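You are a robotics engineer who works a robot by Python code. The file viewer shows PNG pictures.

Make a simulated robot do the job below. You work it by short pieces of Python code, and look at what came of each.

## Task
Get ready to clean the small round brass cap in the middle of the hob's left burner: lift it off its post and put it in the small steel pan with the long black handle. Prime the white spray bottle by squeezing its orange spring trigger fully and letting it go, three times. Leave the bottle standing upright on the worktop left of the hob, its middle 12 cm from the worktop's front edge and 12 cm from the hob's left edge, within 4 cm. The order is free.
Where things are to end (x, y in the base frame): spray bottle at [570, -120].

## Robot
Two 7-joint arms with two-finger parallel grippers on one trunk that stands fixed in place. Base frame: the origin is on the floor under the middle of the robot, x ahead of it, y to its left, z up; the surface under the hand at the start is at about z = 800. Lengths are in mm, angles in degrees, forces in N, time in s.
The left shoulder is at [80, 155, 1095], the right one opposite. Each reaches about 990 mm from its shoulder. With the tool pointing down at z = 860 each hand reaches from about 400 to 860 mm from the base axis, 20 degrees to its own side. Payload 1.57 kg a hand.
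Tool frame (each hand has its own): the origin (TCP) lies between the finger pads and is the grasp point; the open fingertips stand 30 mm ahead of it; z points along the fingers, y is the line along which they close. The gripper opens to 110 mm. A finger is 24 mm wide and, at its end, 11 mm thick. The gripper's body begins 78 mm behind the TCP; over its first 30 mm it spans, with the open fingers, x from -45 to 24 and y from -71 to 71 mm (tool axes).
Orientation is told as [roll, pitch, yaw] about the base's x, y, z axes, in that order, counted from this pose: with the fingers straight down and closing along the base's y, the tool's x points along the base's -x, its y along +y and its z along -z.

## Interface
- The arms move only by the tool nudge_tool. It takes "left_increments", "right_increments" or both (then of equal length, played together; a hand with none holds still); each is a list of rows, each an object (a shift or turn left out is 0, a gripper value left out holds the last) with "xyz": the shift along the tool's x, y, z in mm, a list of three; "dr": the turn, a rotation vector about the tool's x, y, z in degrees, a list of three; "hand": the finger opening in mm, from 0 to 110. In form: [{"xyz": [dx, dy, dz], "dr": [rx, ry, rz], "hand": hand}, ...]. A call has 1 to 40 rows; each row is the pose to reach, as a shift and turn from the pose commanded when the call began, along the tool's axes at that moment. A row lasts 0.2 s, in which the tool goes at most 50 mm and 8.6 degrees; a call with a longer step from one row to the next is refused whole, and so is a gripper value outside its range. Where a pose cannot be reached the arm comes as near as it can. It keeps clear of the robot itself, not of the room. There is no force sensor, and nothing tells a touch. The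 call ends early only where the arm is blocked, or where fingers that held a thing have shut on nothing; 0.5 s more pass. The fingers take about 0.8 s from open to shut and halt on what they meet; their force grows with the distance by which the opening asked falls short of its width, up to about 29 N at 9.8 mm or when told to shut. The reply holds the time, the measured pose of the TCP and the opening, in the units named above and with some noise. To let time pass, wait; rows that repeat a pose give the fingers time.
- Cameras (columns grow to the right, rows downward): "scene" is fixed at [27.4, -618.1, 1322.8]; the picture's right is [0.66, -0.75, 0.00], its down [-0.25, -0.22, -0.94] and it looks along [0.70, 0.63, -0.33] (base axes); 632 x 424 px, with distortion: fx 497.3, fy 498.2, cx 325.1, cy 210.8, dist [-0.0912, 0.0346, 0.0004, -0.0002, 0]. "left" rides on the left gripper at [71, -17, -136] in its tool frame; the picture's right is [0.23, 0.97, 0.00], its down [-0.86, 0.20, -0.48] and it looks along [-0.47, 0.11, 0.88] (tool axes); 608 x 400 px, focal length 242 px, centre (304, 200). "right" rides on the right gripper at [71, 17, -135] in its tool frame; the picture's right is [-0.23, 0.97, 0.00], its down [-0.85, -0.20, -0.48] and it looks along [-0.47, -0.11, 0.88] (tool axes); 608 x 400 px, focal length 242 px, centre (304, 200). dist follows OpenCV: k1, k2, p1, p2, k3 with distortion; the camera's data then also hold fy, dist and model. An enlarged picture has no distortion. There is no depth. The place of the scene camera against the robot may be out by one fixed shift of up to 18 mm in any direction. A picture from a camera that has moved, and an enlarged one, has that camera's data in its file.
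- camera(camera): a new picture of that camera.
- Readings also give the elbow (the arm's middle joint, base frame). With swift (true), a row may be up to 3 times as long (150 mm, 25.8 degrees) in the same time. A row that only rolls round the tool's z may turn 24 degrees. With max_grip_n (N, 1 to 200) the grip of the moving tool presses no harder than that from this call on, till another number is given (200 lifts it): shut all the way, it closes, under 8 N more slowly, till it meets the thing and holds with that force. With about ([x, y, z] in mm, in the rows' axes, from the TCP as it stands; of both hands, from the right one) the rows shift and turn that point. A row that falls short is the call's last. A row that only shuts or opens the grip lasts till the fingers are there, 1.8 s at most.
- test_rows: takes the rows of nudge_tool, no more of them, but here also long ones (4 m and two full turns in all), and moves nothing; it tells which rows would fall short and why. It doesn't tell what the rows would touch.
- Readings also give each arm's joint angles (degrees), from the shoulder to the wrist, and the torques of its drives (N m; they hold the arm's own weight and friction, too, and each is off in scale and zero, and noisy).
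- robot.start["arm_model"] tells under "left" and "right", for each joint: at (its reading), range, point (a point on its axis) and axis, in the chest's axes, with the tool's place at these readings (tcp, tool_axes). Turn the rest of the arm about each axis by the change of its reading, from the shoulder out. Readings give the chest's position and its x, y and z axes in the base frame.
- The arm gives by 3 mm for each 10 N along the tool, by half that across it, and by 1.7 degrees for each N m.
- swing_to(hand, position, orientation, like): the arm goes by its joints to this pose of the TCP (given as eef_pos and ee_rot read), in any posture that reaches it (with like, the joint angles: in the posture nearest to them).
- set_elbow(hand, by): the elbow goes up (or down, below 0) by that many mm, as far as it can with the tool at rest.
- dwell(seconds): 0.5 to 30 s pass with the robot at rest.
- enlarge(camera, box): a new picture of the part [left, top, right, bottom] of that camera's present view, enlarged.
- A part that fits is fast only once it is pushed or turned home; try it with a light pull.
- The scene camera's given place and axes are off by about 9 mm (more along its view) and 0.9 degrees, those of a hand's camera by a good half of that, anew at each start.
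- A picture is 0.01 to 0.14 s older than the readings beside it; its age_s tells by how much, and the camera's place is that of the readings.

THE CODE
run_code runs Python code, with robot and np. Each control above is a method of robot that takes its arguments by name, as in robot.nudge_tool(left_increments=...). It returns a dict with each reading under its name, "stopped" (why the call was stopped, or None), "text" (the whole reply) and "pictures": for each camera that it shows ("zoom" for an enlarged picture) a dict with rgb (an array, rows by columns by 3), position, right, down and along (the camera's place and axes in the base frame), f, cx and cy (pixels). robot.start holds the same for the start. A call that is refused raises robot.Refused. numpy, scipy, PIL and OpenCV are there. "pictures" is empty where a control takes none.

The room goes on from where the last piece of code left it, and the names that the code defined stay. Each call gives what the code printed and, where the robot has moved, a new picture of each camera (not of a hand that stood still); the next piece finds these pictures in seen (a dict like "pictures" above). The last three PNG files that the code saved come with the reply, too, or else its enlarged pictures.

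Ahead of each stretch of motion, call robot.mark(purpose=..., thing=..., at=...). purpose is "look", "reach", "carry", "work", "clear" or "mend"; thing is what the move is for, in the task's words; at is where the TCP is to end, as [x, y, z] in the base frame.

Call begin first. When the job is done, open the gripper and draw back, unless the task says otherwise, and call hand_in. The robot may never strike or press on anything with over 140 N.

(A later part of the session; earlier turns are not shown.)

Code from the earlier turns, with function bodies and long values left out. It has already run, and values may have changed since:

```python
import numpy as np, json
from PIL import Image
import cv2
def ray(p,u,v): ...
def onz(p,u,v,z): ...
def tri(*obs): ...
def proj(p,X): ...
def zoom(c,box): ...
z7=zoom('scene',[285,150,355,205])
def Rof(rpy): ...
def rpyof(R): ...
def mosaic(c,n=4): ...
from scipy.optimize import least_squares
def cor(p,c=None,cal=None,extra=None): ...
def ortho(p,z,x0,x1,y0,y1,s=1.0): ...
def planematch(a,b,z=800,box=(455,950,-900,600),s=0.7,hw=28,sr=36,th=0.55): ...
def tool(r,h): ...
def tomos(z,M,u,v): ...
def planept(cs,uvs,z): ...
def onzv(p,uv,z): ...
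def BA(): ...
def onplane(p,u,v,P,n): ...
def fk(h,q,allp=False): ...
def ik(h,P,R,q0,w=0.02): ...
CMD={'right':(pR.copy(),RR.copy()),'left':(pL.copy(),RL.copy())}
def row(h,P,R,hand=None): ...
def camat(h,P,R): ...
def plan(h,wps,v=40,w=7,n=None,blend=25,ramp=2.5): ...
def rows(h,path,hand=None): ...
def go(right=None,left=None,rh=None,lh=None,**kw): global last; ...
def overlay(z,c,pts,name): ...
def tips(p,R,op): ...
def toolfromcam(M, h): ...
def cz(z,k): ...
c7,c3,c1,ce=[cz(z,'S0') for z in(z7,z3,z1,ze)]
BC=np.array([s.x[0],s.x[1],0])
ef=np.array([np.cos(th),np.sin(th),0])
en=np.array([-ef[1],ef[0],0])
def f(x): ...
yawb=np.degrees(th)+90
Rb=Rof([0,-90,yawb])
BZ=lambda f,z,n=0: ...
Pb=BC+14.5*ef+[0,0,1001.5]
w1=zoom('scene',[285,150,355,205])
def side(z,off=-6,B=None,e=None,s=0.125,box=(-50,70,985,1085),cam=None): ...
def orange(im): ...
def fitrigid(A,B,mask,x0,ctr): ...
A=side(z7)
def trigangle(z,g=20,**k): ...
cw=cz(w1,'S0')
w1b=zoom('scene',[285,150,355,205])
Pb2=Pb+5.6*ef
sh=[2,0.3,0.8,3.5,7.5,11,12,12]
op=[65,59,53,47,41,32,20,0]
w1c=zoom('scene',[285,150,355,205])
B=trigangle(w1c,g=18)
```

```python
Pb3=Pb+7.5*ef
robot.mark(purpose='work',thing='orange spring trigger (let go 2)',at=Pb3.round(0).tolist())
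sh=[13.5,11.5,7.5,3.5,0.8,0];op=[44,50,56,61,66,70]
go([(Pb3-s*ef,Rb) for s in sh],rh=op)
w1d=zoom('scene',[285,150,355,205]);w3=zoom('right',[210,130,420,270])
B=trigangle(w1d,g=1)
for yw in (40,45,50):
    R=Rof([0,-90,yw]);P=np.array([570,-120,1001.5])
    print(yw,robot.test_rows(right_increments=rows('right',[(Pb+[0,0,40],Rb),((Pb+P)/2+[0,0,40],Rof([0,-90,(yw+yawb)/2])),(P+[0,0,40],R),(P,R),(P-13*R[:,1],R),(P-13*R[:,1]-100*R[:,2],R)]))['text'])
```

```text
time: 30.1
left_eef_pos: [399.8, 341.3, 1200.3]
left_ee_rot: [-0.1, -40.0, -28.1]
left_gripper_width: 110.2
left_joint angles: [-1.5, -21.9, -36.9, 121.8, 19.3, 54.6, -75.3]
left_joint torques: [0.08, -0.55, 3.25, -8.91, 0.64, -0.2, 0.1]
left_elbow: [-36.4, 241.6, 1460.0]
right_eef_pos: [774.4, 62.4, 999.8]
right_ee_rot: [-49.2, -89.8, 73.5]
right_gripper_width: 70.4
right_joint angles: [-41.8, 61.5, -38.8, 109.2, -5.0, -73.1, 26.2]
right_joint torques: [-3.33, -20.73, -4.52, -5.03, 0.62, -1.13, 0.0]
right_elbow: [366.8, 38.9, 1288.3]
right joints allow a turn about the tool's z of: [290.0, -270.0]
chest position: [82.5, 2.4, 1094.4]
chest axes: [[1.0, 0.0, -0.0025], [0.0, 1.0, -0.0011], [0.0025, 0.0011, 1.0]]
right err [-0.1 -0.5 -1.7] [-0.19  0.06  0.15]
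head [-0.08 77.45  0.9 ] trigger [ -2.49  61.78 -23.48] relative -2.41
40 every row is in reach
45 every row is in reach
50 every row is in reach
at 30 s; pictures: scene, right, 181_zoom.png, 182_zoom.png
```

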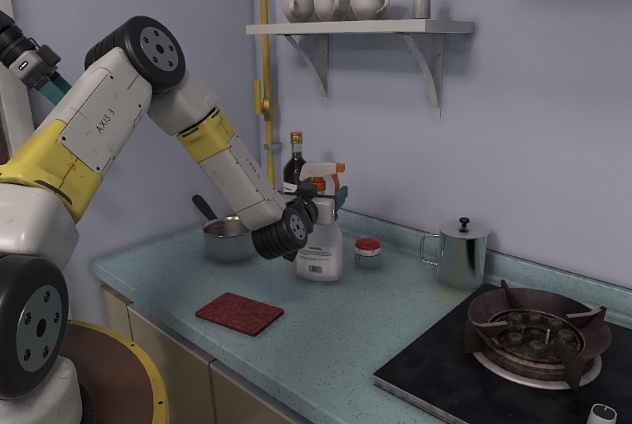

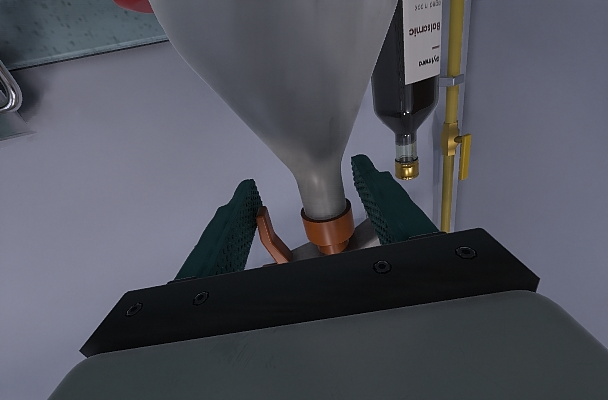

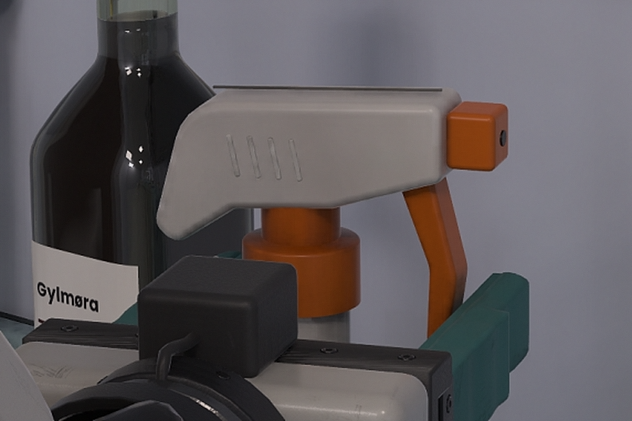

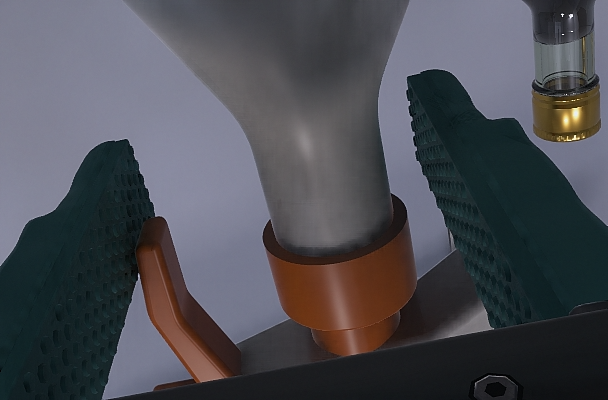

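```python
Pb3=Pb+9.7*ef+[0,0,2]
robot.mark(purpose='work',thing='orange spring trigger (squeeze 3)',at=(Pb3-12*ef).round(0).tolist())
sh=[1,0.2,0.8,3.5,7.5,11,12,12];op=[65,59,53,47,41,32,20,0]
go([(Pb3-s*ef,Rb) for s in sh],rh=op,max_grip_n=200)
rg=last
w1e=zoom('scene',[285,150,355,205]);w3a=zoom('right',[210,130,420,270])
B=trigangle(w1e,g=18)
Pg=CMD['right'][0].copy()
if 46<last['right_gripper_width']<51:
    robot.mark(purpose='carry',thing='white spray bottle',at=[571,-121,1003])
    go(plan('right',[(Pg+[-4,-4,30],Rb)],v=14,ramp=2.5))
    w3b=zoom('right',[210,130,420,270]);w4=zoom('scene',[250,135,390,290])
```

```text
time: 32.7
left_eef_pos: [399.7, 341.4, 1200.3]
left_ee_rot: [-0.1, -40.0, -28.1]
left_gripper_width: 110.2
left_joint angles: [-1.5, -21.9, -36.9, 121.8, 19.3, 54.6, -75.3]
left_joint torques: [0.19, -0.23, 3.69, -8.88, 0.68, -0.22, 0.07]
left_elbow: [-36.4, 241.6, 1460.0]
right_eef_pos: [770.1, 71.3, 1002.4]
right_ee_rot: [126.1, -89.8, -101.8]
right_gripper_width: 48.7
right_joint angles: [-42.4, 61.3, -38.1, 109.4, -4.0, -73.0, 25.7]
right_joint torques: [-3.23, -20.64, -3.94, -5.61, 0.3, -1.36, 0.07]
right_elbow: [360.7, 42.3, 1289.4]
right joints allow a turn about the tool's z of: [290.0, -270.0]
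chest position: [82.6, 2.4, 1094.4]
chest axes: [[1.0, 0.0, -0.0025], [0.0, 1.0, -0.0011], [0.0025, 0.0011, 1.0]]
right err [-0.3 -0.5 -1.1] [ 0.2  -0.04  0.15]
head [ -2.55  20.09 -24.43] trigger [ 16.78  25.86 -38.47] relative 19.33
time: 34.2
left_eef_pos: [399.9, 341.5, 1200.2]
left_ee_rot: [-0.1, -40.0, -28.1]
left_gripper_width: 110.2
left_joint angles: [-1.4, -22.0, -36.8, 121.8, 19.3, 54.6, -75.3]
left_joint torques: [0.12, -0.64, 3.65, -8.94, 0.67, -0.26, 0.08]
left_elbow: [-36.4, 241.6, 1460.0]
right_eef_pos: [767.1, 69.3, 1031.1]
right_ee_rot: [11.8, -89.8, 12.6]
right_gripper_width: 48.6
right_joint angles: [-44.3, 57.5, -40.3, 111.5, -6.0, -71.0, 26.5]
right_joint torques: [-3.32, -23.9, -5.36, -9.24, 1.56, -2.83, -0.08]
right_elbow: [346.6, 37.3, 1313.9]
right joints allow a turn about the tool's z of: [300.0, -270.0]
chest position: [82.9, 2.6, 1094.3]
chest axes: [[1.0, 0.0, -0.0029], [0.0, 1.0, -0.0013], [0.0029, 0.0013, 1.0]]
right err [ 0.7  1.5 -2.4] [-0.04  0.2   0.25]
at 34 s; pictures: scene, right, 189_zoom.png, 191_zoom.png, 192_zoom.png
```

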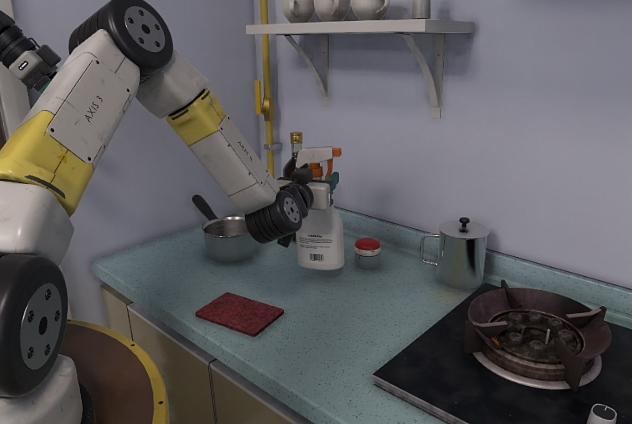

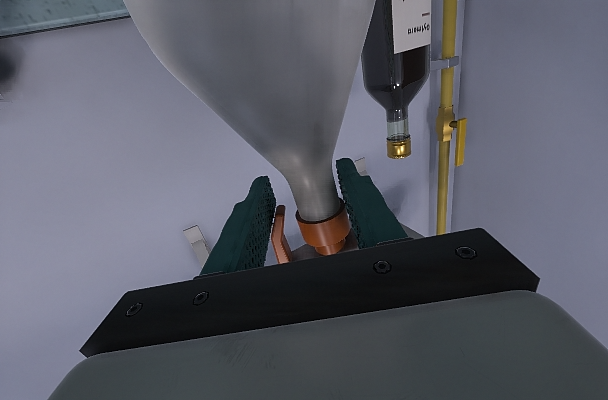

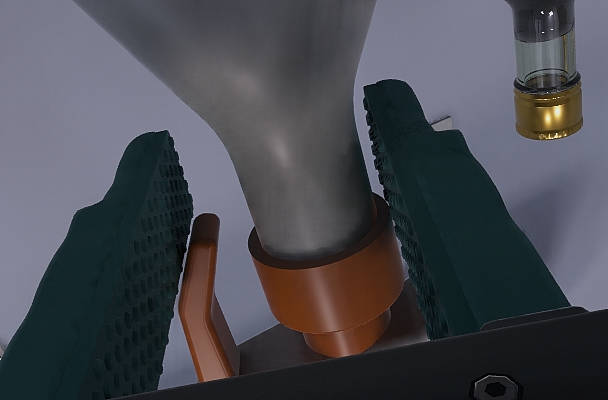

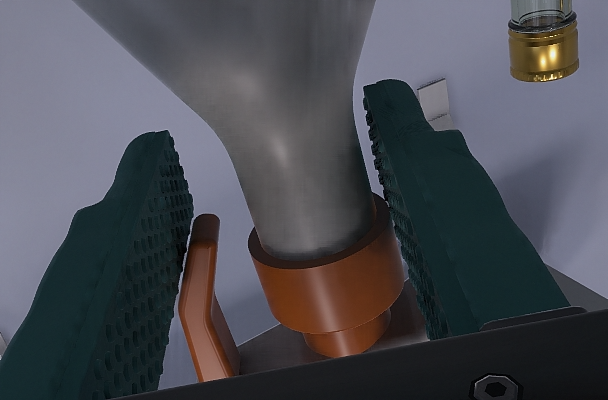

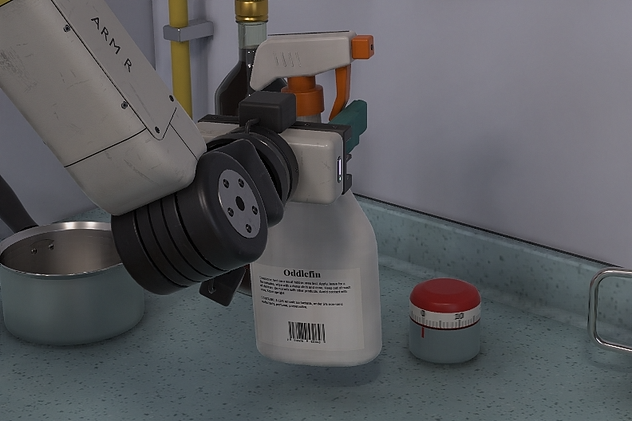

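```python
Rd=Rof([0,-90,45]);efd=-Rd[:,1];Pd=np.array([570,-120,1003.])-2*efd
p=plan('right',[(Pd+[3,3,33],Rd),(Pd,Rd)],v=26,w=4,blend=12,ramp=5)
print(len(p),[P.round(0).tolist() for P,_ in p])
tr=robot.test_rows(right_increments=rows('right',p))['text'];print(tr)
if 'every row' in tr:
    robot.mark(purpose='carry',thing='white spray bottle',at=Pd.round(0).tolist())
    go(p)
    w3c=zoom('right',[210,130,420,270]);w4=zoom('scene',[230,180,420,360]);w5=zoom('left',[100,10,250,150])
```

```text
17 [[765.0, 66.0, 1034.0], [759.0, 61.0, 1034.0], [750.0, 52.0, 1034.0], [737.0, 40.0, 1034.0], [721.0, 25.0, 1034.0], [702.0, 8.0, 1034.0], [684.0, -10.0, 1035.0], [666.0, -27.0, 1035.0], [648.0, -44.0, 1035.0], [629.0, -61.0, 1035.0], [611.0, -78.0, 1035.0], [593.0, -95.0, 1036.0], [578.0, -110.0, 1034.0], [571.0, -116.0, 1024.0], [570.0, -118.0, 1013.0], [569.0, -118.0, 1005.0], [569.0, -119.0, 1003.0]]
every row is in reach
time: 37.8
left_eef_pos: [398.4, 340.2, 1200.2]
left_ee_rot: [-0.1, -40.0, -28.1]
left_gripper_width: 110.2
left_joint angles: [-1.5, -21.9, -36.9, 121.8, 19.3, 54.6, -75.4]
left_joint torques: [0.08, -0.57, 3.57, -8.7, 0.58, -0.26, 0.09]
left_elbow: [-36.4, 241.6, 1460.0]
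right_eef_pos: [569.1, -119.0, 1001.8]
right_ee_rot: [150.4, -89.7, -105.3]
right_gripper_width: 48.6
right_joint angles: [-5.0, 47.2, -34.7, 135.3, -63.2, -104.8, 7.1]
right_joint torques: [-2.25, -18.84, -1.68, -3.34, 0.35, -2.49, -0.13]
right_elbow: [391.2, -190.1, 1334.4]
right joints allow a turn about the tool's z of: [170.0, -180.0]
chest position: [82.0, 0.7, 1095.0]
chest axes: [[1.0, 0.0, -0.0025], [0.0, 1.0, -0.0002], [0.0025, 0.0002, 1.0]]
right err [ 0.5 -0.4 -1.2] [ 0.29 -0.08  0.1 ]
at 38 s; pictures: scene, right, 196_zoom.png, 197_zoom.png, 198_zoom.png
```

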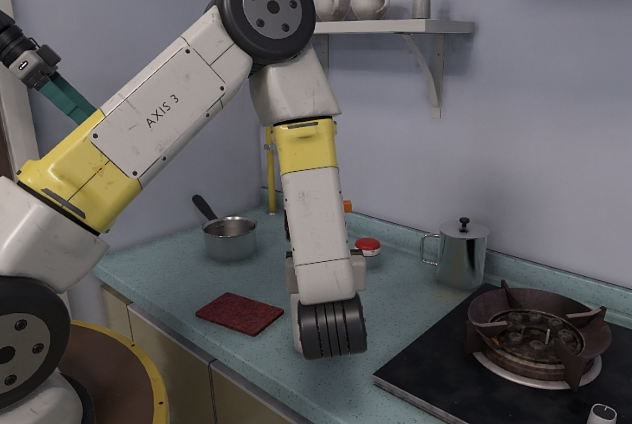

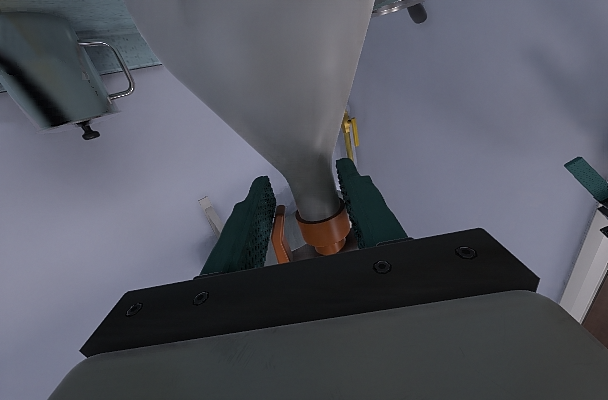

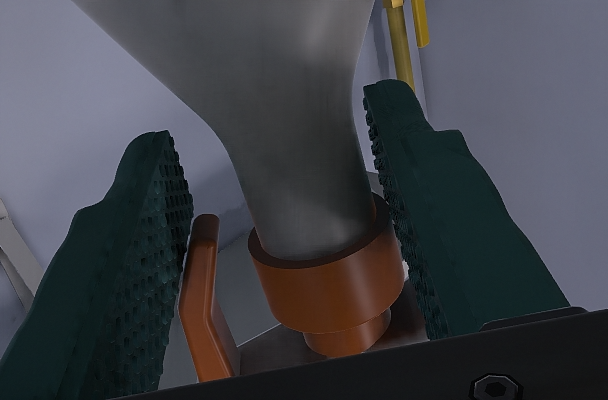

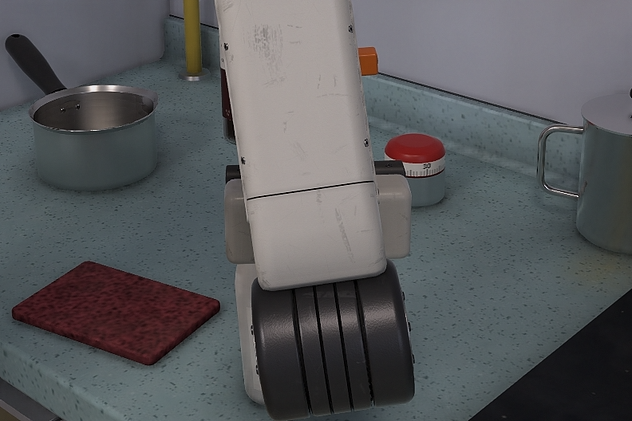

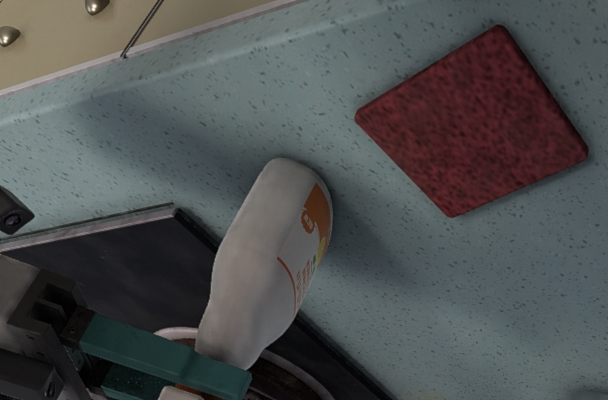

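```python
Pe=Pd+14*efd;Pr=Pe-115*Rd[:,2]
sh=[0.4,2.5,6.5,10.5,13,14,14];op=[44,50,56,62,68,76,90]
p=[(Pd+s*efd,Rd) for s in sh]
keep=CMD['right'];CMD['right']=(Pe,Rd);p2=plan('right',[(Pr,Rd)],v=32,ramp=3);CMD['right']=keep
tr=robot.test_rows(right_increments=rows('right',p+p2))['text'];print(tr)
if 'every row' in tr:
    robot.mark(purpose='clear',thing='white spray bottle (let the trigger go 3)',at=Pr.round(0).tolist())
    go(p+p2,rh=op+[90]*len(p2))
    f1=zoom('right',[210,90,420,230]);f2=zoom('left',[90,30,260,190]);f3=zoom('left',[315,78,415,153])
```

```text
every row is in reach
time: 42.4
left_eef_pos: [398.5, 339.9, 1200.3]
left_ee_rot: [0.0, -40.0, -28.1]
left_gripper_width: 110.2
left_joint angles: [-1.5, -21.8, -36.9, 121.7, 19.3, 54.6, -75.3]
left_joint torques: [-0.12, -0.52, 3.42, -8.96, 0.62, -0.23, 0.05]
left_elbow: [-36.6, 241.5, 1463.8]
right_eef_pos: [496.0, -209.9, 1000.6]
right_ee_rot: [-75.4, -89.9, 120.5]
right_gripper_width: 89.8
right_joint angles: [22.1, 41.0, -25.3, 137.1, -85.6, -99.5, -0.8]
right_joint torques: [-1.1, -15.56, -0.04, -1.23, 0.11, -1.36, 0.02]
right_elbow: [337.2, -317.1, 1346.2]
right joints allow a turn about the tool's z of: [170.0, -170.0]
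chest position: [81.6, 0.4, 1095.0]
chest axes: [[1.0, 0.0, -0.0021], [0.0, 1.0, 0.0001], [0.0021, -0.0001, 1.0]]
right err [-1.2 -0.1 -2.4] [-0.09 -0.05  0.1 ]
at 42 s; pictures: scene, right, 202_zoom.png, 203_zoom.png, 204_zoom.png
```

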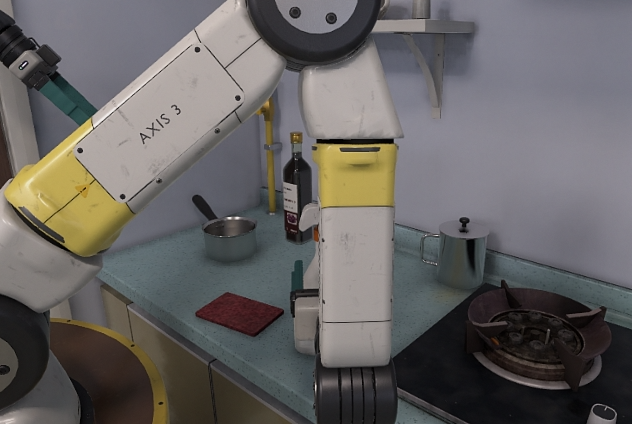

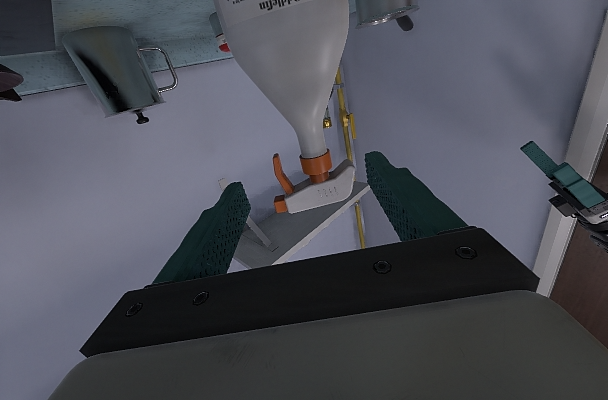

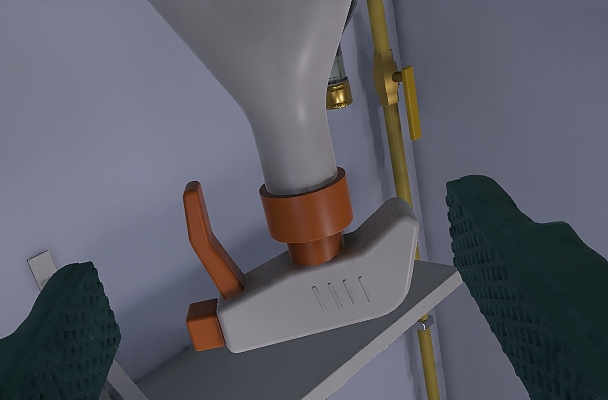

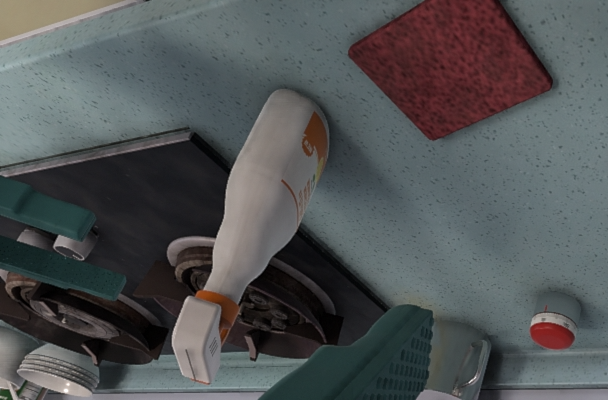

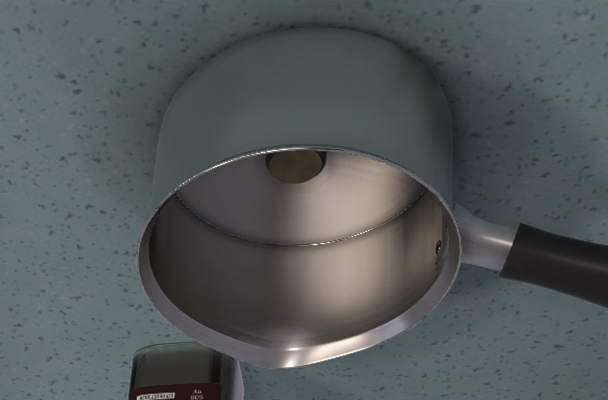

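```python
X,e=tri((cor(f1,'right'),303,179),(cor(f2,'left'),218,300));print('collar bottom centre',X,e)
fe=onz(cor(f2,'left'),100,40,800);hb=onz(cor(f2,'left'),191,137,812)
print('front edge x',fe[0].round(),'hob left y',hb[1].round(),'->',(X[0]-fe[0]).round(),(X[1]-hb[1]).round())
print('rear of base',onz(cor(f2,'left'),286,89,803).round())
```

```text
collar bottom centre [ 573.1 -119.1 1008.2] [0.3, 0.3]
front edge x 457.0 hob left y -242.0 -> 116.0 123.0
rear of base [532. -95. 803.]
at 42 s; pictures: none, as the robot has not moved
```

Request:
hand_in()

```text
Handed in.
```

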